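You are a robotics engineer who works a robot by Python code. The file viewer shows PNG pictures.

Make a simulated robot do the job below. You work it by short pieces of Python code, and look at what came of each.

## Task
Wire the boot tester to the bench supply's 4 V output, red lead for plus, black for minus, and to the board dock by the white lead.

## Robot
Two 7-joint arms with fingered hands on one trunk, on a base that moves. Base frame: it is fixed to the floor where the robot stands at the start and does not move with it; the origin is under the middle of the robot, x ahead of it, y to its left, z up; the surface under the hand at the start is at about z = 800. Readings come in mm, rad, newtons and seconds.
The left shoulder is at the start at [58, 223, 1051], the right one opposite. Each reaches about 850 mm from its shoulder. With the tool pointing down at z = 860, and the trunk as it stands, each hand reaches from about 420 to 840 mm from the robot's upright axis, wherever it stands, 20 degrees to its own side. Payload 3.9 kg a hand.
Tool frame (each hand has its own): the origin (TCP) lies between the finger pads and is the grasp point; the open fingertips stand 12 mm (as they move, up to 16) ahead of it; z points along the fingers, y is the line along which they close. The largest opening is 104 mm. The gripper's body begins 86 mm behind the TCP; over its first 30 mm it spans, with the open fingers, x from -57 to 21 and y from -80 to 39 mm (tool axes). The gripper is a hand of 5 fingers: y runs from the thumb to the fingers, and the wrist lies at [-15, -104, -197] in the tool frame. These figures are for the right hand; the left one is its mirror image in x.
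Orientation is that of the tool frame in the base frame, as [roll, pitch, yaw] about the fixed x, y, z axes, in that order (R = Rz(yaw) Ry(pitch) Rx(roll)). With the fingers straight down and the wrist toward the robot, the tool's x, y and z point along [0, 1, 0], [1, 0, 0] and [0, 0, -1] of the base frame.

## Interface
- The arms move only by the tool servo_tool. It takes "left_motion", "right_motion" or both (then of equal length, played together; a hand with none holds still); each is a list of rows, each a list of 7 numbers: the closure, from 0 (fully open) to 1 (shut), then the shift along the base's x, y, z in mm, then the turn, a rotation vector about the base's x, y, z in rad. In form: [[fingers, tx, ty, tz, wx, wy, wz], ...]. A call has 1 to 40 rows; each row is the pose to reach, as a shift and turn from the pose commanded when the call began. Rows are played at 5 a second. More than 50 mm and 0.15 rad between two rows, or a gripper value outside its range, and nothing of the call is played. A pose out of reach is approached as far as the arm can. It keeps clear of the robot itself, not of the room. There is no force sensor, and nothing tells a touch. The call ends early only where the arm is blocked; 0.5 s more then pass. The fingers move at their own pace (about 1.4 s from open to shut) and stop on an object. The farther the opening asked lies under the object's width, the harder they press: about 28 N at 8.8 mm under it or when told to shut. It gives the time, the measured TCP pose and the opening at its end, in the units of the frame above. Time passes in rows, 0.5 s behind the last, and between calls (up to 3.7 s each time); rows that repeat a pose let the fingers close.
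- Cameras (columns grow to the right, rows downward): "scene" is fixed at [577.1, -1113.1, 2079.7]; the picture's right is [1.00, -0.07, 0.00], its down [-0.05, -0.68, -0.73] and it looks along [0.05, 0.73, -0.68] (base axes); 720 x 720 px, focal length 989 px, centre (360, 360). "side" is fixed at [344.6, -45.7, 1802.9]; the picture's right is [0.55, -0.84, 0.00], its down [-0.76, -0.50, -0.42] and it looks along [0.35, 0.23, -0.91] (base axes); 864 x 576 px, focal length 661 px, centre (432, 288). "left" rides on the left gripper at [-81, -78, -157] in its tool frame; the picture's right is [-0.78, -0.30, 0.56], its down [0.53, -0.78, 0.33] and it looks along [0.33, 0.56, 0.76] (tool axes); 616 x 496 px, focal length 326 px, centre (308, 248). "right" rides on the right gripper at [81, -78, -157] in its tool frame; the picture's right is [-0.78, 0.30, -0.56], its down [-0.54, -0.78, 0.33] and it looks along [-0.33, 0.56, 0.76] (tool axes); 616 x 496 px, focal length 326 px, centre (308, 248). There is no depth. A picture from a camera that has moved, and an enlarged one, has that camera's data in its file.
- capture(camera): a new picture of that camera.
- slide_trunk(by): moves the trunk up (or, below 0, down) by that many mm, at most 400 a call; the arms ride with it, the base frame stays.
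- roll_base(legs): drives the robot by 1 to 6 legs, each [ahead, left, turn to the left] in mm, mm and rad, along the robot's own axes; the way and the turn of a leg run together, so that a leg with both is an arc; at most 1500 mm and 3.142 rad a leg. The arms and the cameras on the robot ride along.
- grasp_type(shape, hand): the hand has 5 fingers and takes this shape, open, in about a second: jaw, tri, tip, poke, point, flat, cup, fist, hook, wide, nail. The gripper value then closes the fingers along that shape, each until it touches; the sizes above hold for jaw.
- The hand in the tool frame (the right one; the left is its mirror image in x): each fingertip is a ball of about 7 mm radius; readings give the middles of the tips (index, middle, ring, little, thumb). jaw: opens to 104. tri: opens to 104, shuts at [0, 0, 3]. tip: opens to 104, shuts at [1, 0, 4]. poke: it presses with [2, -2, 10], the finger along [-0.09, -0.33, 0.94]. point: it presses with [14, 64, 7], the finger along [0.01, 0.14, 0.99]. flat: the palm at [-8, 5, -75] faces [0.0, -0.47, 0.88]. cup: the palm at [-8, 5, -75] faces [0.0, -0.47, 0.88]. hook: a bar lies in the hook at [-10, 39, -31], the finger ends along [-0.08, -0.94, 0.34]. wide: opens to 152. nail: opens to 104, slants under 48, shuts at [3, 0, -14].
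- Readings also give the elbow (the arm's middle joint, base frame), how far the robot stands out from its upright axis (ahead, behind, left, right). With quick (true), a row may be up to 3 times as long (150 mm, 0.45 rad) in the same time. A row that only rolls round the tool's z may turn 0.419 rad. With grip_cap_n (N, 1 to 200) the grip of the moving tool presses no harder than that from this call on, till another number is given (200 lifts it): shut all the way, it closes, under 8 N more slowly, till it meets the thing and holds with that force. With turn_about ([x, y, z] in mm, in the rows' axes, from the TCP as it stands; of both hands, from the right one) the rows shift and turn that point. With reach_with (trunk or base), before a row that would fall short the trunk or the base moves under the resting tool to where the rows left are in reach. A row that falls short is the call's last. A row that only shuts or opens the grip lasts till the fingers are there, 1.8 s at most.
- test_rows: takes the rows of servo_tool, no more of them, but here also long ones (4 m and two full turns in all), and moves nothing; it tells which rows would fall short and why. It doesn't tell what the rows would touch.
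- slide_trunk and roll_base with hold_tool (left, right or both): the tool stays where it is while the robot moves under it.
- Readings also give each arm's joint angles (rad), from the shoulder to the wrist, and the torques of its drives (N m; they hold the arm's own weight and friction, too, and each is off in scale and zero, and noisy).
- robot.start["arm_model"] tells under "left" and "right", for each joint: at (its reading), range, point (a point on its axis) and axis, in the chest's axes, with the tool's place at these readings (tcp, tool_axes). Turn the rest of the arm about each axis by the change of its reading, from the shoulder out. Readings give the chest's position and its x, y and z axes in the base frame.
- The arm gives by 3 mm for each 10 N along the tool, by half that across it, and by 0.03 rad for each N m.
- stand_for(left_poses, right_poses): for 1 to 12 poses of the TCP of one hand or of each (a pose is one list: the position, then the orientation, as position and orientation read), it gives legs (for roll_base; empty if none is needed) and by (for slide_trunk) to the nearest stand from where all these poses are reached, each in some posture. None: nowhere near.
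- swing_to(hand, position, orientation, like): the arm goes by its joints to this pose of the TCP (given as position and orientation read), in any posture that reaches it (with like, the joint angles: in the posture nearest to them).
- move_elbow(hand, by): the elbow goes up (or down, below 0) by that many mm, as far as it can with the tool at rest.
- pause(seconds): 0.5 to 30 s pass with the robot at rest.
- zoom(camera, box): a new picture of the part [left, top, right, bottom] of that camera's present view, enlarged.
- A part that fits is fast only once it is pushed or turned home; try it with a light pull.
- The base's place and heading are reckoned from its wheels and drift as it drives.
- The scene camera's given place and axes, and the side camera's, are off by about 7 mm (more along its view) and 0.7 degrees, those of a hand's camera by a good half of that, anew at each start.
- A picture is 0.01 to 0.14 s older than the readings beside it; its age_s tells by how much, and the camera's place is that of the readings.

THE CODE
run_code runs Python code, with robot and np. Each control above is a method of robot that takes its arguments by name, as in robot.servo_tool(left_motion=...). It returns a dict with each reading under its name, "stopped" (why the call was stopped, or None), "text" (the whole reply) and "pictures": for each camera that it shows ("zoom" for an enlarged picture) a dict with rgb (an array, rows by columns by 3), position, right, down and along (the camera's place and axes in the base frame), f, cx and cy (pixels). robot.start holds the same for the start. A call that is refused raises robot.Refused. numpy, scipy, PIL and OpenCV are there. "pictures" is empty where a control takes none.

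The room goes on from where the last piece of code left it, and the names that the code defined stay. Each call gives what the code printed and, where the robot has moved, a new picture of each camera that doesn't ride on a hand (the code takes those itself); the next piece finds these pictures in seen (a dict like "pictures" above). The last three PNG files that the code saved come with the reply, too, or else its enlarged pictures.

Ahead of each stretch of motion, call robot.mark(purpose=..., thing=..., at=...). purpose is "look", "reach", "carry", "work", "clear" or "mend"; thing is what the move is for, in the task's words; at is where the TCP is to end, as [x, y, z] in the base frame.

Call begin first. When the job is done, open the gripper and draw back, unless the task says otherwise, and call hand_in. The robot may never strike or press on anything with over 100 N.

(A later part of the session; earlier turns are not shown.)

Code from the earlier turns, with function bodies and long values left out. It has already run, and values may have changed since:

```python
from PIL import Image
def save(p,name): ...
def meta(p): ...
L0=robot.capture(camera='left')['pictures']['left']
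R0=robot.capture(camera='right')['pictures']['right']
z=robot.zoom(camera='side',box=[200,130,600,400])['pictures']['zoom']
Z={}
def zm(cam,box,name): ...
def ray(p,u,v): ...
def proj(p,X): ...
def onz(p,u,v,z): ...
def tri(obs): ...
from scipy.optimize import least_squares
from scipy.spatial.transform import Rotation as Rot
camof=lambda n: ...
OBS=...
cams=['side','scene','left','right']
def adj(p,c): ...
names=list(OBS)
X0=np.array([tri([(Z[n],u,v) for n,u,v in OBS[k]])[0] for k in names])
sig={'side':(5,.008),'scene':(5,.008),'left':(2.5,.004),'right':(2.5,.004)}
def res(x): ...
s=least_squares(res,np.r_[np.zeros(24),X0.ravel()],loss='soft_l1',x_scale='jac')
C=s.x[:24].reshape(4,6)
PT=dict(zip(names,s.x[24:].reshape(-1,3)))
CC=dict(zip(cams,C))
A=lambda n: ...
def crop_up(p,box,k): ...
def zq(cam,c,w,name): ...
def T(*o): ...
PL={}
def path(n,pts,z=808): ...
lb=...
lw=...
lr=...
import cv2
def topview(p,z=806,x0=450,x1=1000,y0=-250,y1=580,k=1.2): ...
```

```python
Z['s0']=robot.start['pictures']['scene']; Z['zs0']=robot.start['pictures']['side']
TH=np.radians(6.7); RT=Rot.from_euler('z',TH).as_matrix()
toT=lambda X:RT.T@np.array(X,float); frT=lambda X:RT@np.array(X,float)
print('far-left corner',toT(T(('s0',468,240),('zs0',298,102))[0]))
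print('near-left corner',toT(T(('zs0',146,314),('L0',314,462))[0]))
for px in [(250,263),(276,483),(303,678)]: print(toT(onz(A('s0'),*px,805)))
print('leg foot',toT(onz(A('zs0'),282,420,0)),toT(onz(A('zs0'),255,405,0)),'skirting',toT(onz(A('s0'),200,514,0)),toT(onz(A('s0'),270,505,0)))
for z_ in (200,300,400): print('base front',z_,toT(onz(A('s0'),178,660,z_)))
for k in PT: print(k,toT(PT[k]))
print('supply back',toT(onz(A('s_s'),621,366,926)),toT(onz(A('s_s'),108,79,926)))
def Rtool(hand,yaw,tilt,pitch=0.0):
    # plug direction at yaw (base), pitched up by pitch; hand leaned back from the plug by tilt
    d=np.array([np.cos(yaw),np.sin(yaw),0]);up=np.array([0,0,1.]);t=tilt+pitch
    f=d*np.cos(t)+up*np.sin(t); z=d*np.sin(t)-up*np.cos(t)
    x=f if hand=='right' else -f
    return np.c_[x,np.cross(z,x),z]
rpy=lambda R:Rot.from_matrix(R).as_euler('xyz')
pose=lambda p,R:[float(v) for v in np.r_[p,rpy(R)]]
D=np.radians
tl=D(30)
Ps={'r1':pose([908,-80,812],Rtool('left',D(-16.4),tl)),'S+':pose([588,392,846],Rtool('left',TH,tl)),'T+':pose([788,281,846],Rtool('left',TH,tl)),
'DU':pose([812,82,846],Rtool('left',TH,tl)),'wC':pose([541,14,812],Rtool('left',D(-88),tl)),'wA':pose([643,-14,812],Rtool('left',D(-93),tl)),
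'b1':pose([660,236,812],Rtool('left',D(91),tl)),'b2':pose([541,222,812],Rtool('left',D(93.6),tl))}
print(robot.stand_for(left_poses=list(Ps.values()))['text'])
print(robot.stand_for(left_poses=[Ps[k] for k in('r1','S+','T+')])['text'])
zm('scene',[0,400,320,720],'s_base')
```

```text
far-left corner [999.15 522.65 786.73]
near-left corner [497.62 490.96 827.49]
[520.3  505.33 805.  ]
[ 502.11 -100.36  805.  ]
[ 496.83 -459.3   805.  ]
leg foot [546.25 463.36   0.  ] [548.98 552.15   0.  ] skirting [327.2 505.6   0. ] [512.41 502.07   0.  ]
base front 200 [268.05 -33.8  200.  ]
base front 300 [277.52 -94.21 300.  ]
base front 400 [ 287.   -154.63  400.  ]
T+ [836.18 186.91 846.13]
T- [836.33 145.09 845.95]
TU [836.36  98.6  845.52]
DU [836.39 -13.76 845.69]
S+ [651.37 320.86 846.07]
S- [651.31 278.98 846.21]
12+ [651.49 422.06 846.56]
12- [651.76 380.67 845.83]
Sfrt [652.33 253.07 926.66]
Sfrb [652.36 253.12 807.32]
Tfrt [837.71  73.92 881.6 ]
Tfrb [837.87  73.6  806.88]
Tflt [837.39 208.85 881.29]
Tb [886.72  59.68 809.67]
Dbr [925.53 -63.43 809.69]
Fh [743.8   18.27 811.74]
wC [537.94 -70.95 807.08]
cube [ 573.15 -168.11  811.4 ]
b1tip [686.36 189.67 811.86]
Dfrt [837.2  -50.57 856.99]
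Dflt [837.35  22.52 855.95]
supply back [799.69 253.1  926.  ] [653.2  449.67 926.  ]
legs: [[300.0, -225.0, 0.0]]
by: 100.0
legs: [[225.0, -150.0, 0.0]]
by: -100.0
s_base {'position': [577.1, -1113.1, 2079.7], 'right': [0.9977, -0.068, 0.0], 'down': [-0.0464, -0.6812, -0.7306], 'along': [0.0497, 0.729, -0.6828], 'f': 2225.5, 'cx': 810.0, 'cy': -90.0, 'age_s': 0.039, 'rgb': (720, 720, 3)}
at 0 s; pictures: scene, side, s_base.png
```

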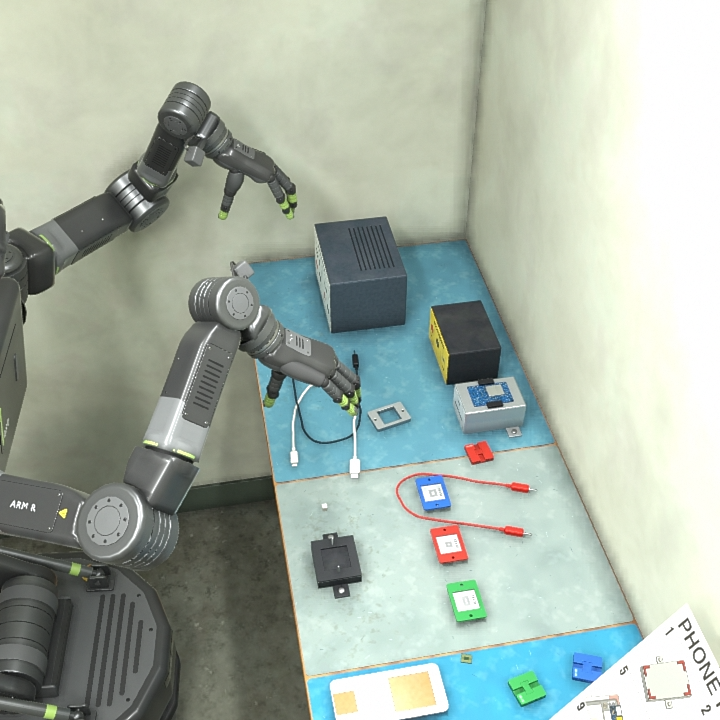

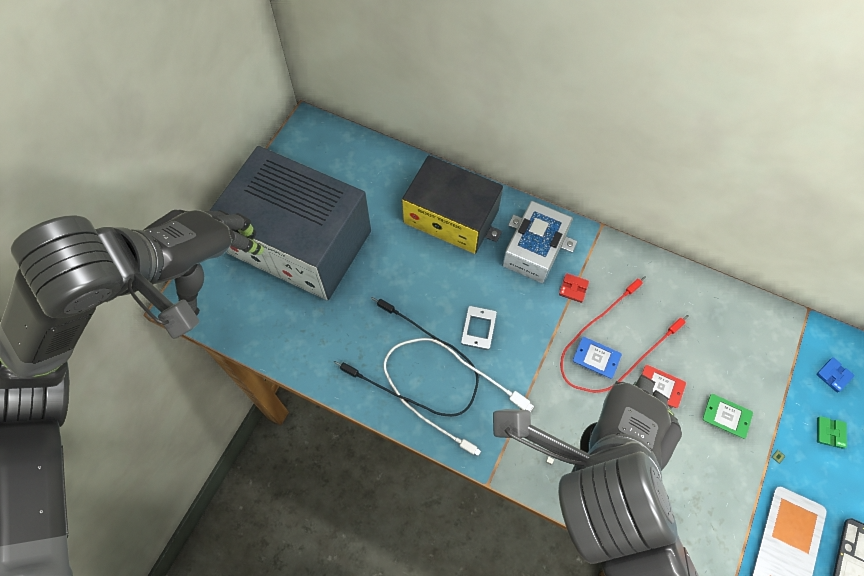

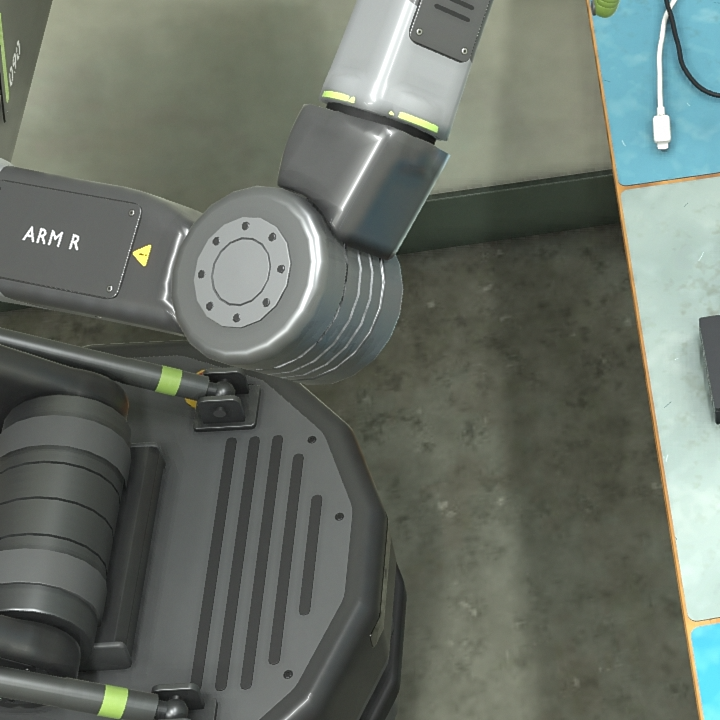

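```python
AM=robot.start['arm_model']
def rod(a,t):
    K=np.array([[0,-a[2],a[1]],[a[2],0,-a[0]],[-a[1],a[0],0]]); return np.eye(3)+np.sin(t)*K+(1-np.cos(t))*K@K
MD={h:dict(at=np.array(m['at']),rng=np.array(m['range']),pt=np.array(m['point']),ax=np.array(m['axis'])/np.linalg.norm(m['axis'],axis=1)[:,None],tcp=np.array(m['tcp']),R=Rot.from_matrix(np.array(m['tool_axes']).T).as_matrix()) for h,m in AM.items()}
def fk(h,q,ch):
    m=MD[h];R=ch[1].copy();t=ch[0].copy();P=[];Ax=[]
    for i in range(7):
        P.append(R@m['pt'][i]+t);Ax.append(R@m['ax'][i])
        Ri=rod(m['ax'][i],q[i]-m['at'][i]); t=t+R@(m['pt'][i]-Ri@m['pt'][i]); R=R@Ri
    return R@m['tcp']+t,R@m['R'],np.array(P),np.array(Ax)
def ik(h,p,Rt,ch,q0,it=60,cen=0.0):
    m=MD[h];q=np.array(q0,float);lo,hi=m['rng'].T
    for _ in range(it):
        t,R,P,Ax=fk(h,q,ch); e=np.r_[(p-t)/300,Rot.from_matrix(Rt@R.T).as_rotvec()]
        if np.abs(e).max()<3e-4 and (cen==0 or _>25): break
        J=np.vstack([np.cross(Ax,t-P).T/300,Ax.T])
        fr=np.ones(7)
        for k in range(2):
            Jf=J*fr; Ji=Jf.T@np.linalg.inv(Jf@Jf.T+2e-3*np.eye(6)); dq=Ji@e
            if cen and _<it-10:
                g=(np.exp(-(q-lo)/.25)-np.exp(-(hi-q)/.25))*cen; dq=dq+(np.eye(7)-Ji@Jf)@(g*fr)
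            bad=((q<=lo+1e-6)&(dq<0))|((q>=hi-1e-6)&(dq>0))
            if not bad.any(): break
            fr[bad]=0
        n=np.abs(dq).max(); q=np.clip(q+dq*min(1,.4/max(n,1e-9)),lo,hi)
    t,R,P,Ax=fk(h,q,ch); err=np.linalg.norm(p-t)+300*Rot.from_matrix(Rt@R.T).magnitude()
    return q,err,np.minimum(q-lo,hi-q).min(),P
def chest_of(r): return (np.array(r['chest position']),Rot.from_matrix(np.array(r['chest axes']).T).as_matrix())
ch0=chest_of(robot.start)
for h in('left','right'):
    t,R,P,_=fk(h,robot.start[h+'_joint angles'],ch0); print(t,rpy(R)); print(P)
def chest_at(x,y,hd,dz):
    Rz=Rot.from_euler('z',hd).as_matrix(); return (Rz@ch0[0]+[x,y,dz],Rz@ch0[1])
rng=np.random.default_rng(0)
def sols(h,p,R,ch,n=12):
    out=[];lo,hi=MD[h]['rng'].T
    for i in range(n):
        q,e,mg,P=ik(h,np.array(p,float),R,ch,rng.uniform(lo,hi),it=70,cen=.5)
        if e<1 and not any(np.abs(q-o[0]).max()<.3 for o in out): out.append((q,mg,P))
    return sorted(out,key=lambda o:-o[1])
import time;t0=time.time()
ch=chest_at(260,-170,0,80)
for k,v in Ps.items():
    print(k)
    for q,mg,P in sols('left',v[:3],Rot.from_euler('xyz',v[3:]).as_matrix(),ch)[:4]: print('  ',q,round(mg,2),'elbow',P[3].round(),'wrist',P[5].round())
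print(time.time()-t0)
```

```text
[ 494.19  344.98 1077.85] [ 3.14 -0.    1.57]
[[  58.35  153.29 1050.41]
 [  58.35  222.79 1050.34]
 [ 116.52  301.13 1038.43]
 [ 262.66  478.53 1026.8 ]
 [ 312.75  450.3  1107.18]
 [ 389.73  359.94 1275.11]
 [ 422.85  359.93 1231.15]]
[ 575.98 -120.59 1075.55] [ 3.14 -0.    1.57]
[[  58.29 -153.81 1050.42]
 [  58.28 -223.31 1050.39]
 [ 143.64 -269.51 1065.71]
 [ 349.42 -361.76 1111.92]
 [ 400.27 -295.96 1165.39]
 [ 471.49 -135.79 1272.79]
 [ 504.62 -135.68 1228.92]]
r1
   [ 1.64  0.2  -1.93  1.34 -2.35  1.49 -0.33] 0.51 elbow [ 641.   99. 1091.] wrist [ 771. -149.  975.]
   [ 0.77 -0.2  -0.4   1.34  2.49  1.58 -1.36] 0.2 elbow [515. -20. 878.] wrist [ 771. -149.  975.]
S+
   [-0.34  2.3  -0.67  2.26  0.27 -0.9  -2.64] 0.25 elbow [ 434.  305. 1306.] wrist [ 489.  275. 1009.]
   [ 1.57  1.9  -1.92  2.26  0.41 -1.25  2.62] 0.25 elbow [ 231.  369. 1138.] wrist [ 489.  275. 1009.]
   [ 1.94  0.03  2.18  2.26 -0.31 -0.93 -1.06] 0.25 elbow [ 641.   79. 1184.] wrist [ 489.  275. 1009.]
   [ 1.49 -0.19  1.86  2.26 -0.41 -1.12 -0.47] 0.21 elbow [ 632.   10. 1044.] wrist [ 489.  275. 1009.]
T+
   [ 1.65  1.15 -1.85  1.87 -2.49  1.53 -0.37] 0.38 elbow [ 468.  344. 1111.] wrist [ 689.  164. 1009.]
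   [ 0.53  0.13  0.25  1.87 -0.53 -1.64  1.39] 0.37 elbow [450. 101. 834.] wrist [ 689.  164. 1009.]
   [ 1.06  1.13 -1.11  1.87  0.47 -1.68  2.55] 0.33 elbow [ 445.  341. 1039.] wrist [ 689.  164. 1009.]
   [-0.89  2.28  0.42  1.87 -2.25  1.21 -0.04] 0.26 elbow [ 519.  296. 1222.] wrist [ 689.  164. 1009.]
DU
   [ 1.85  0.55 -2.12  1.8  -2.14  1.68  0.07] 0.33 elbow [ 606.  209. 1153.] wrist [ 713.  -35. 1009.]
   [ 0.57 -0.18 -0.12  1.8   2.24  1.78 -1.52] 0.22 elbow [462.  -9. 842.] wrist [ 713.  -35. 1009.]
   [ 1.36  0.64 -1.46  1.81  0.58 -2.01  2.88] 0.0 elbow [ 573.  233. 1030.] wrist [ 713.  -35. 1009.]
wC
wA
   [ 0.38  1.15 -0.71  2.36 -2.54  0.81 -1.89] 0.16 elbow [364. 346. 990.] wrist [545. 103. 975.]
   [ 0.08  0.82 -0.26  2.36  0.71 -1.06  0.87] 0.16 elbow [317. 289. 902.] wrist [545. 103. 975.]
   [ 1.12  1.28 -1.55  2.36  0.41 -0.66  1.65] 0.16 elbow [ 412.  360. 1064.] wrist [545. 103. 975.]
   [-0.91  2.41  0.19  2.36  2.7   0.68 -0.14] 0.15 elbow [ 546.  268. 1230.] wrist [545. 103. 975.]
b1
   [ 1.82  0.8  -2.2   1.54 -1.39  1.8   0.88] 0.21 elbow [ 559.  276. 1137.] wrist [766. 126. 975.]
   [ 1.81  0.8  -2.19  1.54  1.75 -1.81 -2.26] 0.2 elbow [ 558.  277. 1136.] wrist [766. 126. 975.]
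   [-1.12  2.51  0.55  1.54  1.98 -1.57 -2.33] 0.03 elbow [ 583.  237. 1190.] wrist [766. 126. 975.]
   [ 0.91 -0.4   0.8   1.54  1.51  1.94 -0.81] 0.0 elbow [537. -62. 914.] wrist [766. 126. 975.]
b2
   [ 1.78  1.05 -2.17  2.   -1.45  1.79  1.2 ] 0.22 elbow [ 497.  328. 1127.] wrist [652. 117. 975.]
   [ 1.78  1.05 -2.16  2.    1.69 -1.79 -1.94] 0.21 elbow [ 496.  328. 1127.] wrist [652. 117. 975.]
   [-0.99  2.36  0.43  2.    1.9  -1.43 -2.03] 0.16 elbow [ 544.  278. 1208.] wrist [652. 117. 975.]
2.811534881591797
at 0 s; pictures: none, as the robot has not moved
```

```python
robot.mark(purpose='reach',thing='red lead, first plug',at=[918,-82,812])
r=robot.grasp_type(shape='tip',hand='left'); print(r['text'])
save(robot.capture(camera='left')['pictures']['left'],'a.png')
save(robot.zoom(camera='scene',box=[170,100,320,250])['pictures']['zoom'],'b.png')
save(robot.zoom(camera='side',box=[100,190,310,340])['pictures']['zoom'],'c.png')
```

```text
t: 0.9
left_position: [495.9, 346.9, 1075.9]
left_orientation: [-3.138, 0.002, 1.57]
left_opening: 103.0
left_shape: tip
left_fingertips: [[-0.8, 57.8, 3.5], [9.0, -3.7, -41.5], [25.3, -8.1, -49.5], [37.9, -9.1, -56.0], [-0.6, -58.4, 1.4]]
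left_joint angles: [1.536, 0.922, -0.454, 1.801, 1.154, -2.012, 0.508]
left_joint torques: [12.47, 1.26, 3.62, 1.34, -0.24, 0.56, -0.14]
left_elbow: [262.5, 478.1, 1027.6]
right_position: [577.5, -119.2, 1074.2]
right_orientation: [3.141, 0.002, 1.571]
right_opening: 103.5
right_shape: jaw
right_fingertips: [[5.9, 58.0, 2.7], [-11.1, 59.4, 3.6], [-28.0, 59.1, -0.2], [-42.3, 57.5, -18.9], [0.7, -58.6, 2.0]]
right_joint angles: [1.918, 0.49, -1.101, 1.553, -1.993, 1.78, -2.222]
right_joint torques: [16.29, 0.09, 9.31, -0.29, -0.49, -0.69, -0.22]
right_elbow: [348.8, -360.8, 1113.9]
trunk travel left (down, up): [-175.0, 216.0]
robot x, y, heading: [1.7, -2.4, 0.003]
stands out: [654.0, 423.0, 559.0, 438.0]
chest position: [21.3, 0.8, 1056.4]
chest axes: [[0.9857, -0.0002, -0.1687], [0.0, 1.0, -0.001], [0.1687, 0.0009, 0.9857]]
at 1 s; pictures: scene, side, a.png, b.png, c.png
```

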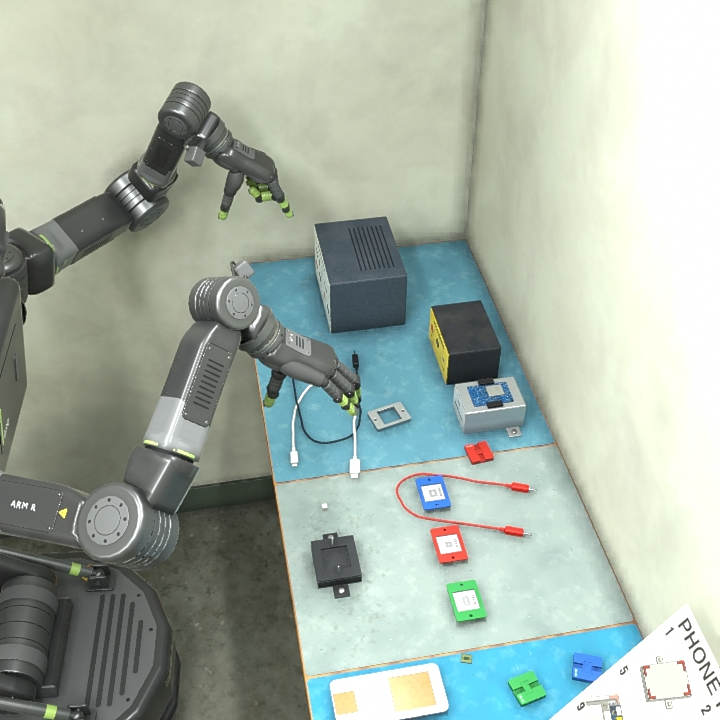

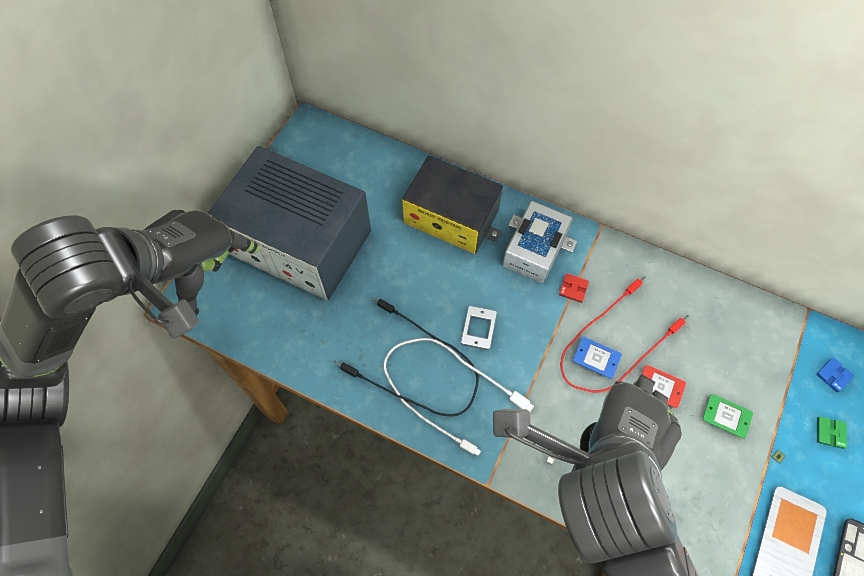

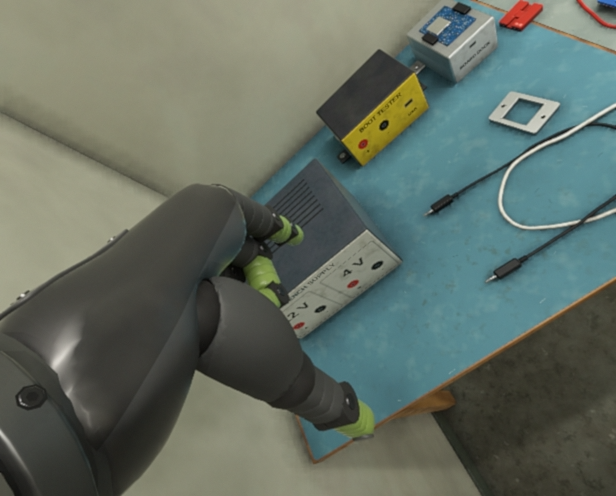

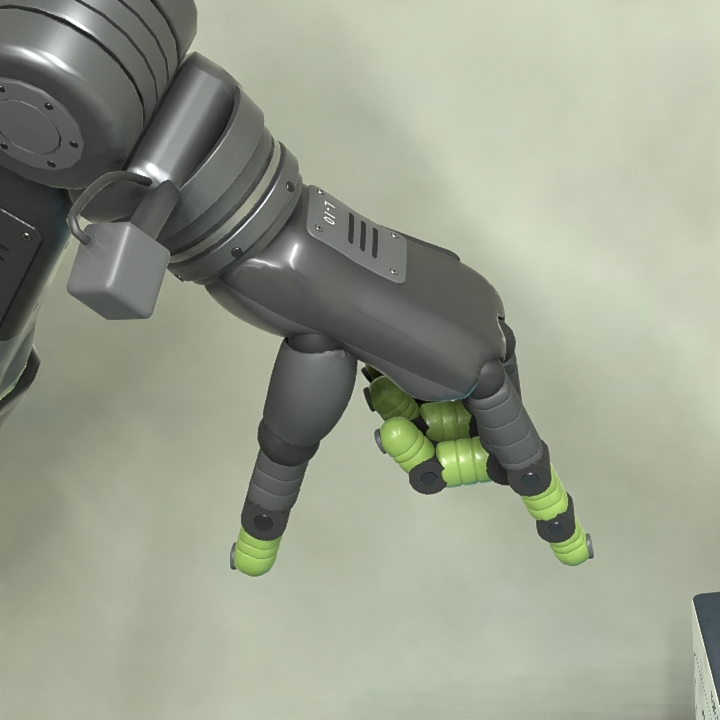

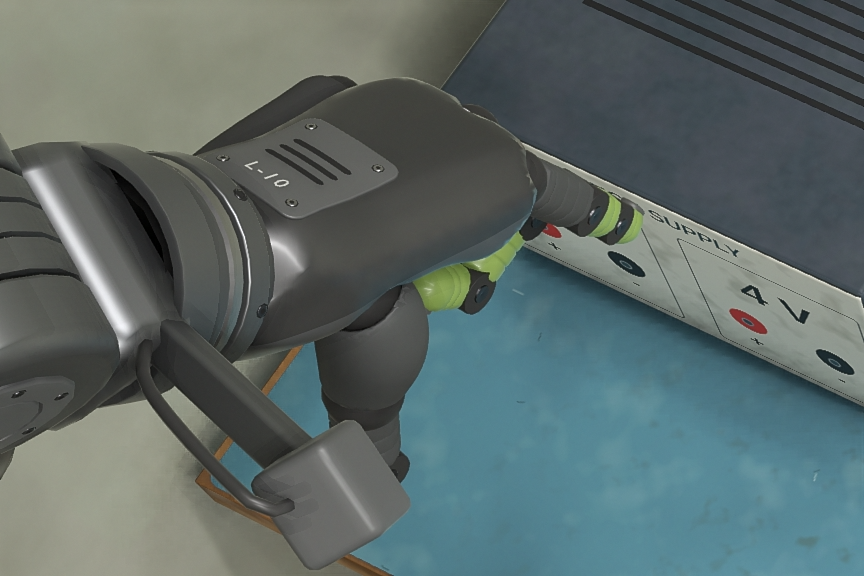

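```python
PINCH=np.array([-1,0,4.])
def tcp_for(pinch,R): return np.array(pinch,float)-R@PINCH
def sock(k): return PT[k]
dT=frT([1,0,0])
KP={'r1':([910,-80,812],D(-16.4),0),'hi':([820,-130,1290],D(-5),D(30)),'hi2':(frT([780,190,1260]),TH,D(30)),'S+':(sock('S+')-17*dT,TH,0),'S+pre':(sock('S+')-60*dT+[0,0,20],TH,0),'S-':(sock('S-')-45*dT,TH,0),'T+':(sock('T+')-17*dT,TH,0),
'DU':(sock('DU')-15*dT,TH,0),'wC':([541,14,812],D(-88),0),'wA':([643,-14,812],D(-93),0),'b1':([660,239,812],D(91),0),'b2':([541,225,812],D(93.6),0)}
seedA=np.array([1.65,1.0,-1.9,1.9,-2.3,1.4,-0.3])
def evalstand(x,y,hd,dz,keys=None,show=False):
    ch=chest_at(x,y,hd,dz);w=9
    for k in (keys or KP):
        p,yaw,pi=KP[k];R=Rtool('left',yaw,tl,pi)
        q,e,mg,P=ik('left',tcp_for(p,R),R,ch,seedA,it=60,cen=.5)
        if e>1: mg=-e/100
        if show: print(k,q,round(e,1),round(mg,2),toT(P[3]).round(),toT(P[5]).round())
        w=min(w,mg)
    return w
out=[]
for x in(150,200,250):
  for y in(-220,-150,-80):
    for hd in(-.2,.1,.4):
      for dz in(60,150,210):
        out.append((evalstand(x,y,hd,dz),x,y,hd,dz))
out.sort(reverse=True); print(np.array(out[:12]))
evalstand(*out[0][1:],show=True)
```

```text
[[   0.14  250.   -220.      0.4    60.  ]
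 [   0.11  200.   -220.      0.1    60.  ]
 [   0.1   150.   -220.      0.1    60.  ]
 [   0.1   150.   -220.     -0.2    60.  ]
 [   0.08  150.    -80.     -0.2   150.  ]
 [   0.08  150.   -150.     -0.2   150.  ]
 [   0.07  200.   -220.      0.1   150.  ]
 [   0.06  200.   -150.      0.1   150.  ]
 [   0.03  250.   -220.      0.4   150.  ]
 [   0.03  200.   -150.      0.1    60.  ]
 [   0.    200.    -80.      0.1    60.  ]
 [  -0.02  200.   -220.      0.1   210.  ]]
r1 [ 1.6  -0.27 -1.87  0.85 -2.35  1.27 -0.69] 0.0 0.14 [ 541.  -32. 1062.] [ 748. -237.  978.]
hi [ 2.55 -0.17 -1.66  1.21 -1.91  1.63 -0.39] 0.0 0.23 [ 450.  -29. 1340.] [ 599. -290. 1377.]
hi2 [ 2.35  0.76 -1.67  1.64 -2.22  1.5  -0.68] 0.1 0.51 [ 356.  243. 1253.] [ 598.   86. 1347.]
S+ [ 1.6   1.26 -1.73  1.92 -2.55  1.25 -0.75] 0.0 0.31 [ 242.  309. 1091.] [ 520.  216. 1012.]
S+pre [ 1.54  1.41 -1.62  2.06 -2.54  1.29 -0.8 ] 0.0 0.32 [ 195.  310. 1095.] [ 477.  216. 1032.]
S- [ 1.6   1.29 -1.75  2.1  -2.59  1.37 -0.65] 0.0 0.27 [ 232.  310. 1092.] [ 492.  175. 1012.]
T+ [ 1.77  0.55 -1.93  1.4  -2.33  1.31 -0.58] 0.1 0.53 [ 450.  213. 1111.] [ 705.   83. 1012.]
DU [ 1.81  0.12 -2.    1.39 -2.16  1.53 -0.29] 0.1 0.48 [ 524.   95. 1126.] [ 707. -118. 1012.]
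wC [ 1.07  1.17 -1.38  2.36 -2.33  0.68 -1.99] 0.0 0.16 [ 246.  298. 1024.] [444.  73. 978.]
wA [ 1.53  0.84 -1.77  2.03 -2.14  0.54 -2.  ] 0.1 0.48 [ 369.  268. 1058.] [553.  42. 978.]
b1 [ 1.78  0.19 -2.21  0.96 -1.37  1.86  0.47] 0.0 0.15 [ 516.  117. 1111.] [776.  36. 978.]
b2 [ 1.9   0.48 -2.24  1.6  -1.34  1.78  0.85] 0.1 0.23 [ 463.  197. 1145.] [662.  40. 978.]
at 1 s; pictures: none, as the robot has not moved
```

```python
from scipy.optimize import minimize
keys=['r1','S-','wC','b1','b2','DU']
for dz in (0,60,120,180):
    s=minimize(lambda v:-evalstand(v[0]*100,v[1]*100,v[2]/3,dz,keys),[2.3,-2.0,.75],method='Nelder-Mead',options=dict(maxfev=60,initial_simplex=np.array([2.3,-2.0,.75])+np.vstack([np.zeros(3),np.eye(3)*.35])))
    print(dz,s.x*[100,100,1/3],-s.fun)
evalstand(235,-190,.27,90,show=True)
```

```text
0 [ 271.5  -311.62    0.32] 0.12483085071070654
60 [ 304.31 -330.08    0.43] 0.18842014085357528
120 [ 226.97 -335.1     0.19] 0.22949233520343215
180 [ 214.27 -202.3     0.23] 0.03172575185244342
r1 [ 1.56 -0.21 -1.91  0.82 -2.35  1.28 -0.62] 0.0 0.19 [ 555.  -25. 1077.] [ 748. -237.  978.]
hi [ 2.53 -0.14 -1.76  1.28 -1.89  1.67 -0.27] 0.0 0.26 [ 470.  -16. 1367.] [ 599. -290. 1377.]
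hi2 [ 2.38  0.89 -1.74  1.8  -2.26  1.59 -0.57] 0.1 0.41 [ 377.  279. 1270.] [ 598.   86. 1347.]
S+ [ 1.47  1.38 -1.7   2.01 -2.64  1.29 -0.61] 0.0 0.22 [ 263.  339. 1116.] [ 520.  216. 1012.]
S+pre [ 1.35  1.53 -1.56  2.16 -2.64  1.31 -0.63] 0.0 0.22 [ 217.  340. 1127.] [ 477.  216. 1032.]
S- [ 1.46  1.39 -1.74  2.17 -2.69  1.41 -0.5 ] 0.0 0.17 [ 259.  339. 1116.] [ 492.  175. 1012.]
T+ [ 1.73  0.66 -1.96  1.48 -2.37  1.35 -0.46] 0.1 0.49 [ 473.  239. 1130.] [ 705.   83. 1012.]
DU [ 1.76  0.19 -2.03  1.41 -2.17  1.55 -0.19] 0.1 0.45 [ 549.  107. 1140.] [ 707. -118. 1012.]
wC [ 0.43  1.09 -0.81  2.38 -2.49  0.81 -2.04] 0.0 0.13 [246. 303. 986.] [444.  73. 978.]
wA [ 1.27  0.91 -1.58  2.06 -2.35  0.62 -1.89] 0.2 0.45 [ 388.  287. 1043.] [554.  42. 978.]
b1 [ 1.73  0.31 -2.2   1.05 -1.37  1.83  0.6 ] 0.0 0.18 [ 535.  144. 1128.] [776.  36. 978.]
b2 [ 1.81  0.58 -2.21  1.65 -1.37  1.76  0.97] 0.1 0.25 [ 488.  221. 1149.] [662.  40. 978.]
at 1 s; pictures: none, as the robot has not moved
```

```python
ST=(240,-260,.2,100)
evalstand(*ST,show=True)
CAMT={'right':(np.array([81,-78,-157.]),np.array([[-0.78,0.30,-0.56],[-0.54,-0.78,0.33],[-0.33,0.56,0.76]])),'left':(np.array([-81,-78,-157.]),np.array([[-0.78,-0.30,0.56],[0.53,-0.78,0.33],[0.33,0.56,0.76]]))}
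def camview(h,t,R):
    c,Ax=CAMT[h]; return dict(position=t+R@c,right=R@Ax[0],down=R@Ax[1],along=R@Ax[2],f=326.2,cx=308,cy=248)
qR0=np.array(robot.start['right_joint angles'])
HP=np.array([[0,70,5],[0,-68,5],[-45,65,-15],[-58,0,-80],[24,0,-80],[81,-78,-157],[-15,-104,-197]],float)
def parkcost(q,ch,show=False):
    t,R,P,_=fk('right',q,ch); cv=camview('right',t,R); lo,hi=MD['right']['rng'].T
    pts=np.array([toT(t+R@h) for h in HP]); c=toT(cv['position'])
    r=list((q-qR0)*.35)+list(np.maximum(0,lo+.25-q)*20)+list(np.maximum(0,q-hi+.25)*20)
    r+=list(np.maximum(0,pts[:,1]+390)/10)+list(np.maximum(0,890-pts[:,2])/10)+[max(0,900-P[5][2]+40)/10]
    r+=[max(0,c[0]-530)/15,max(0,c[2]-930)/40,max(0,-520-c[1])/100,max(0,950-P[3][2])/20,max(0,P[3][2]-1250)/20,max(0,toT(P[3])[1]+620)/20]
    U=np.array([proj(cv,PT[k]) for k in('S+','T+','DU')])
    for (u,v),k in zip(U,('S+','T+','DU')):
        r+=[max(0,35-u)/10,max(0,35-v)/10,max(0,u-580)/10,max(0,v-360)/10,max(0,min(u-270,v-160))/10,max(0,100-(PT[k]-cv['position'])@cv['along'])/10]
    if show: print(q,'tcp',toT(t).round(),'cam',c.round(),'elbow',toT(P[3]).round(),'wrist',toT(P[5]).round(),U.round().tolist(),'rot',round(Rot.from_matrix(R@fk('right',qR0,ch)[1].T).magnitude(),2))
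    return np.array(r)
ch=chest_at(*ST); print(toT(fk('right',qR0,ch)[0]),toT(fk('left',robot.start['left_joint angles'],ch)[0]))
rs=[]
for i in range(14):
    s=least_squares(parkcost,qR0+rng.normal(0,.7,7)*(i>0),args=(ch,),max_nfev=60); rs.append((s.cost,s.x))
rs.sort(key=lambda a:a[0])
for c,q in rs[:6]: print(round(c,2),end=' '); parkcost(q,ch,True)
```

```text
r1 [ 1.61  0.08 -1.97  1.1  -2.36  1.25 -0.52] 0.1 0.48 [ 570.  -24. 1101.] [ 748. -237.  978.]
hi [ 2.55  0.14 -1.83  1.55 -1.92  1.66 -0.22] 0.1 0.35 [ 474.  -14. 1384.] [ 600. -290. 1377.]
hi2 [ 2.27  1.12 -1.62  1.79 -2.35  1.53 -0.76] 0.1 0.48 [ 362.  237. 1231.] [ 598.   86. 1347.]
S+ [ 1.28  1.54 -1.55  1.85 -2.62  1.06 -0.7 ] 0.0 0.24 [ 248.  269. 1137.] [ 520.  216. 1012.]
S+pre [ 1.24  1.68 -1.51  1.99 -2.62  1.05 -0.7 ] 0.0 0.25 [ 206.  266. 1160.] [ 477.  216. 1032.]
S- [ 1.22  1.58 -1.53  2.04 -2.69  1.16 -0.59] 0.0 0.18 [ 235.  268. 1143.] [ 492.  175. 1012.]
T+ [ 1.67  0.88 -1.92  1.45 -2.43  1.24 -0.57] 0.1 0.43 [ 450.  198. 1129.] [ 705.   83. 1012.]
DU [ 1.75  0.46 -2.03  1.53 -2.27  1.51 -0.22] 0.1 0.5 [ 537.   95. 1144.] [ 707. -118. 1012.]
wC [ 0.7   1.48 -1.21  2.31 -2.49  0.37 -1.91] 0.1 0.21 [ 252.  266. 1111.] [444.  73. 978.]
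wA [ 1.37  1.16 -1.73  2.04 -2.16  0.41 -2.09] 0.1 0.48 [ 360.  244. 1094.] [553.  42. 978.]
b1 [ 1.71  0.53 -2.17  1.06 -1.5   1.8   0.49] 0.0 0.2 [ 525.  115. 1130.] [776.  36. 978.]
b2 [ 1.78  0.83 -2.19  1.64 -1.53  1.78  0.83] 0.2 0.23 [ 460.  191. 1148.] [662.  40. 978.]
[ 792.02 -358.61 1175.55] [ 671.89   98.57 1177.85]
0.73 [ 0.    1.36 -2.32  2.26  0.26  1.66 -2.3 ] tcp [ 250. -491. 1010.] cam [ 101. -543.  898.] elbow [ 284. -823. 1072.] wrist [  80. -628.  961.] [[35.0, 50.0], [38.0, 156.0], [35.0, 224.0]] rot 1.85
0.73 [ 2.72  1.98  0.97  2.06  0.1   1.48 -2.37] tcp [ 122. -449. 1035.] cam [ -20. -530.  931.] elbow [ 219. -805. 1037.] wrist [ -16. -619.  991.] [[35.0, 206.0], [46.0, 293.0], [47.0, 360.0]] rot 1.89
1.21 [-0.23  0.87  0.16  2.24 -0.92  0.58  0.41] tcp [ 652. -456.  968.] cam [ 530. -583.  890.] elbow [ 243. -760.  950.] wrist [ 515. -631.  985.] [[258.0, 34.0], [215.0, 121.0], [191.0, 156.0]] rot 2.18
1.48 [ 2.09  1.89 -2.32  2.27 -0.36  1.11 -0.42] tcp [ 508. -468.  998.] cam [ 511. -649.  931.] elbow [ 233. -825. 1107.] wrist [ 492. -689. 1029.] [[157.0, 240.0], [83.0, 300.0], [35.0, 326.0]] rot 2.87
1.48 [-0.12  1.2  -0.33  2.21 -2.62 -0.44 -2.39] tcp [ 606. -409.  947.] cam [ 452. -522.  980.] elbow [ 292. -808. 1026.] wrist [ 502. -607.  939.] [[35.0, 263.0], [155.0, 281.0], [207.0, 304.0]] rot 1.32
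2.01 [-0.71  1.89 -0.28  2.27 -2.61 -0.96  0.55] tcp [ 482. -436.  962.] cam [ 531. -613.  900.] elbow [ 396. -809. 1197.] wrist [ 441. -655.  940.] [[192.0, 156.0], [91.0, 133.0], [35.0, 112.0]] rot 2.86
at 1 s; pictures: none, as the robot has not moved
```

```python
ST=(240,-240,.2,100); ch=chest_at(*ST); print(evalstand(*ST))
def parkcost(q,ch,show=False):
    t,R,P,_=fk('right',q,ch); cv=camview('right',t,R); lo,hi=MD['right']['rng'].T
    pts=np.array([toT(t+R@h) for h in HP]); c=toT(cv['position'])
    r=list((q-qR0)*.3)+list(np.maximum(0,lo+.25-q)*20)+list(np.maximum(0,q-hi+.25)*20)
    r+=list(np.maximum(0,pts[:,1]+370)/10)+list(np.maximum(0,890-pts[:,2])/10)+[max(0,940-P[5][2])/10]
    r+=[max(0,c[0]-530)/15,max(0,430-c[0])/15,max(0,c[2]-980)/40,max(0,-520-c[1])/100,max(0,toT(P[3])[0]-380)/20,max(0,P[3][2]-1250)/20,max(0,-740-toT(P[3])[1])/20]
    U=np.array([proj(cv,PT[k]) for k in('S+','T+','DU')])
    for (u,v),k in zip(U,('S+','T+','DU')):
        r+=[max(0,45-u)/10,max(0,45-v)/10,max(0,u-570)/10,max(0,v-350)/10,max(0,min(u-260,v-150))/10,max(0,100-(PT[k]-cv['position'])@cv['along'])/10]
    if show: print(q,'tcp',toT(t).round(),'cam',c.round(),'elbow',toT(P[3]).round(),'wrist',toT(P[5]).round(),U.round().tolist(),'rot',round(Rot.from_matrix(R@fk('right',qR0,ch)[1].T).magnitude(),2))
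    return np.array(r)
rs=[]
for i in range(14):
    s=least_squares(parkcost,np.array([0.3,.8,-0.33,2.21,-1.9,0.2,-2.])+rng.normal(0,.6,7)*(i>0),args=(ch,),max_nfev=80); rs.append((s.cost,s.x))
rs.sort(key=lambda a:a[0])
for c,q in rs[:8]: print(round(c,2),end=' '); parkcost(q,ch,True)
for px in[(470,485),(440,450),(616,320),(616,100),(616,0)]:
    o,d=ray(A('R0'),*px); o=toT(o);d=toT(d); print(px,o+d*(805-o[2])/d[2],o+d*(985-o[0])/d[0])
```

```text
0.15965869889571627
0.76 [-0.48  0.55  0.36  2.27 -0.67  1.17 -0.76] tcp [ 526. -431. 1013.] cam [ 532. -579.  889.] elbow [ 151. -672.  918.] wrist [ 450. -628.  940.] [[215.0, 47.0], [108.0, 51.0], [45.0, 45.0]] rot 2.99
0.76 [-0.22  0.05  0.61  2.27 -1.27  1.76 -1.79] tcp [ 480. -409.  966.] cam [ 532. -593.  993.] elbow [ 181. -520.  842.] wrist [ 447. -628.  939.] [[260.0, 181.0], [235.0, 95.0], [239.0, 45.0]] rot 2.13
0.81 [ 0.23 -0.15  0.63  2.26 -1.86  1.73  0.77] tcp [ 668. -438.  936.] cam [ 530. -565.  890.] elbow [ 319. -443.  826.] wrist [ 521. -597.  992.] [[328.0, 45.0], [284.0, 133.0], [260.0, 168.0]] rot 2.13
0.98 [-0.22  0.89 -0.13  2.26 -1.62  0.18 -2.75] tcp [ 618. -378.  917.] cam [ 505. -494. 1022.] elbow [ 248. -740.  949.] wrist [ 493. -562.  940.] [[44.0, 348.0], [148.0, 276.0], [207.0, 262.0]] rot 1.26
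0.98 [-0.22  0.89 -0.13  2.26 -1.62  0.18 -2.75] tcp [ 618. -378.  917.] cam [ 505. -494. 1022.] elbow [ 248. -740.  949.] wrist [ 493. -562.  940.] [[44.0, 348.0], [148.0, 276.0], [207.0, 262.0]] rot 1.26
0.98 [-0.22  0.89 -0.13  2.26 -1.62  0.18 -2.75] tcp [ 618. -378.  917.] cam [ 505. -494. 1022.] elbow [ 248. -740.  949.] wrist [ 493. -562.  940.] [[44.0, 348.0], [148.0, 276.0], [207.0, 262.0]] rot 1.26
1.16 [-0.11  0.21  0.28  2.2  -1.61  1.04 -2.75] tcp [ 612. -376.  936.] cam [ 530. -523. 1031.] elbow [ 225. -562.  838.] wrist [ 510. -575.  939.] [[144.0, 350.0], [212.0, 275.0], [258.0, 255.0]] rot 1.45
1.16 [-0.11  0.21  0.28  2.2  -1.61  1.04 -2.75] tcp [ 612. -376.  936.] cam [ 530. -523. 1031.] elbow [ 225. -562.  838.] wrist [ 510. -575.  939.] [[144.0, 350.0], [212.0, 275.0], [258.0, 255.0]] rot 1.45
(470, 485) [ 499.9  -759.03  805.  ] [   985.   -37765.33 -23223.33]
(440, 450) [ 540.09 -674.93  805.  ] [  985.   -5905.44 -3088.84]
(616, 320) [ 1224.17 -1836.23   805.  ] [  985.   -1269.95   944.43]
(616, 100) [ 6005.32 -4913.96   805.  ] [ 985.   -531.94 1194.01]
(616, 0) [-32726.88  20018.84    805.  ] [ 985.   -400.04 1238.62]
at 1 s; pictures: none, as the robot has not moved
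```

```python
robot.mark(purpose='reach',thing='red lead, first plug',at=[912,-81,814])
r=robot.roll_base(legs=[[213,-260,0.197]]); print(r['stopped'],r['robot x, y, heading'])
if not r['stopped']:
    r=robot.slide_trunk(by=100)
print(r['text']); last=r
```

```text
None [240.8, -237.3, 0.194]
t: 5.4
left_position: [659.0, 196.5, 1174.8]
left_orientation: [-3.134, 0.006, 1.764]
left_opening: 104.0
left_shape: tip
left_fingertips: [[-0.6, 58.3, 1.7], [8.7, -3.3, -47.1], [24.6, -6.8, -55.0], [35.9, -7.8, -61.8], [-0.4, -60.1, 2.0]]
left_joint angles: [1.407, 0.829, -0.436, 1.691, 1.038, -2.0, 0.426]
left_joint torques: [13.67, 1.18, 3.8, 2.32, -0.07, 0.47, -0.05]
left_elbow: [395.4, 257.6, 1125.8]
right_position: [827.9, -243.2, 1172.8]
right_orientation: [-3.139, 0.0, 1.766]
right_opening: 103.5
right_shape: jaw
right_fingertips: [[5.9, 58.0, 2.7], [-11.1, 59.4, 3.6], [-28.0, 59.1, -0.2], [-42.3, 57.5, -18.9], [0.7, -58.6, 2.0]]
right_joint angles: [1.902, 0.483, -1.302, 1.421, -1.906, 1.609, -2.255]
right_joint torques: [17.4, -0.46, 9.59, -0.87, -0.45, -0.55, -0.25]
right_elbow: [610.4, -530.1, 1242.3]
trunk travel left (down, up): [-275.0, 116.0]
robot x, y, heading: [240.8, -237.3, 0.194]
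stands out: [656.0, 382.0, 538.0, 432.0]
chest position: [226.5, -239.8, 1157.8]
chest axes: [[0.9797, 0.193, -0.0547], [-0.1934, 0.9811, -0.0009], [0.0535, 0.0114, 0.9985]]
at 5 s; pictures: scene, side
```

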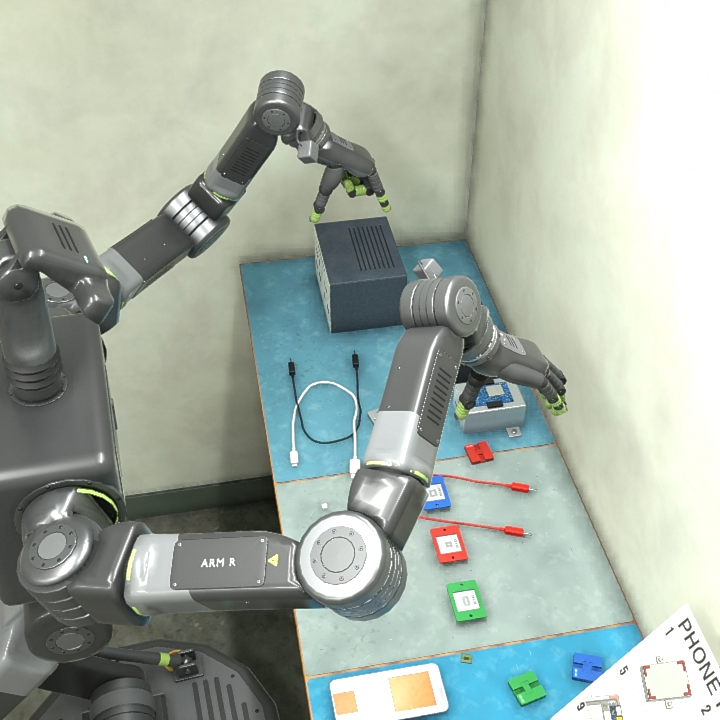

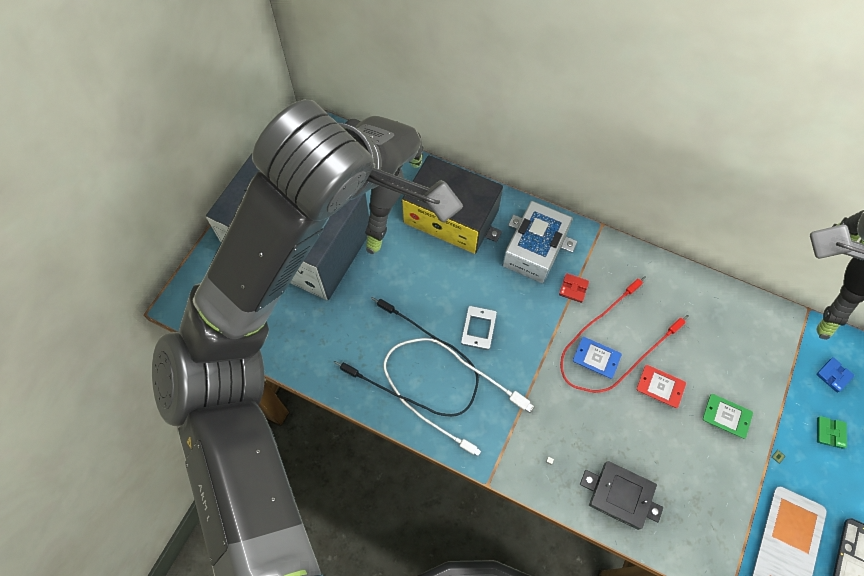

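```python
ch=chest_of(last)
def evalch(ch,keys=None):
    for k in (keys or KP):
        p,yaw,pi=KP[k];R=Rtool('left',yaw,tl,pi)
        q,e,mg,P=ik('left',tcp_for(p,R),R,ch,seedA,it=60,cen=.5)
        print(k,q,round(e,1),round(mg,2),toT(P[3]).round(),toT(P[5]).round())
evalch(ch)
s=least_squares(parkcost,np.array([-0.22,0.89,-0.13,2.26,-1.62,0.18,-2.75]),args=(ch,),max_nfev=80); qpark=s.x; parkcost(qpark,ch,True)
Z['L1']=robot.capture(camera='left')['pictures']['left']; save(Z['L1'],'a.png')
Z['R1']=robot.capture(camera='right')['pictures']['right']; save(Z['R1'],'b.png')
zq('side',(495,425),144,'z_w2'); save(Z['z_w2'],'c.png')
print(meta(Z['L1']))
```

```text
r1 [ 1.44 -0.04 -1.94  0.82 -2.34  1.18 -0.64] 0.2 0.36 [ 538.  -48. 1090.] [ 748. -237.  978.]
hi [ 2.39  0.05 -1.87  1.4  -1.93  1.61 -0.25] 0.1 0.4 [ 456.  -23. 1381.] [ 599. -290. 1377.]
hi2 [ 2.21  1.02 -1.74  1.71 -2.34  1.49 -0.68] 0.1 0.52 [ 354.  241. 1256.] [ 598.   86. 1347.]
S+ [ 1.26  1.44 -1.63  1.8  -2.61  1.11 -0.68] 0.0 0.25 [ 250.  285. 1133.] [ 520.  216. 1012.]
S+pre [ 1.17  1.58 -1.54  1.96 -2.62  1.12 -0.68] 0.0 0.25 [ 207.  288. 1150.] [ 477.  216. 1032.]
S- [ 1.22  1.48 -1.63  1.99 -2.67  1.23 -0.57] 0.0 0.19 [ 238.  286. 1135.] [ 492.  175. 1012.]
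T+ [ 1.55  0.76 -1.93  1.32 -2.39  1.21 -0.58] 0.1 0.47 [ 448.  192. 1131.] [ 705.   83. 1012.]
DU [ 1.6   0.37 -2.01  1.35 -2.26  1.48 -0.28] 0.1 0.53 [ 520.   84. 1140.] [ 707. -118. 1012.]
wC [ 0.55  1.34 -1.1   2.24 -2.41  0.48 -1.99] 0.0 0.27 [ 244.  278. 1079.] [444.  73. 978.]
wA [ 1.29  1.05 -1.75  1.94 -2.16  0.41 -2.06] 0.1 0.57 [ 363.  247. 1094.] [553.  42. 978.]
b1 [ 1.53  0.4  -2.15  0.84 -1.49  1.82  0.41] 0.0 0.18 [ 513.   96. 1118.] [776.  36. 978.]
b2 [ 1.64  0.73 -2.19  1.52 -1.48  1.77  0.81] 0.1 0.23 [ 457.  184. 1149.] [662.  40. 978.]
[-0.33  0.89 -0.16  2.26 -1.72  0.17 -2.75] tcp [ 579. -376.  911.] cam [ 462. -485. 1018.] elbow [ 212. -741.  954.] wrist [ 454. -559.  941.] [[44.0, 313.0], [152.0, 252.0], [214.0, 240.0]] rot 1.17
{'position': [599.5, 103.2, 1333.5], 'right': [-0.1456, -0.8223, -0.5501], 'down': [-0.8676, 0.3733, -0.3285], 'along': [0.4754, 0.4295, -0.7678], 'f': 326.2, 'cx': 308.0, 'cy': 248.0, 'age_s': 0.018, 'rgb': (496, 616, 3)}
at 5 s; pictures: a.png, b.png, c.png
```

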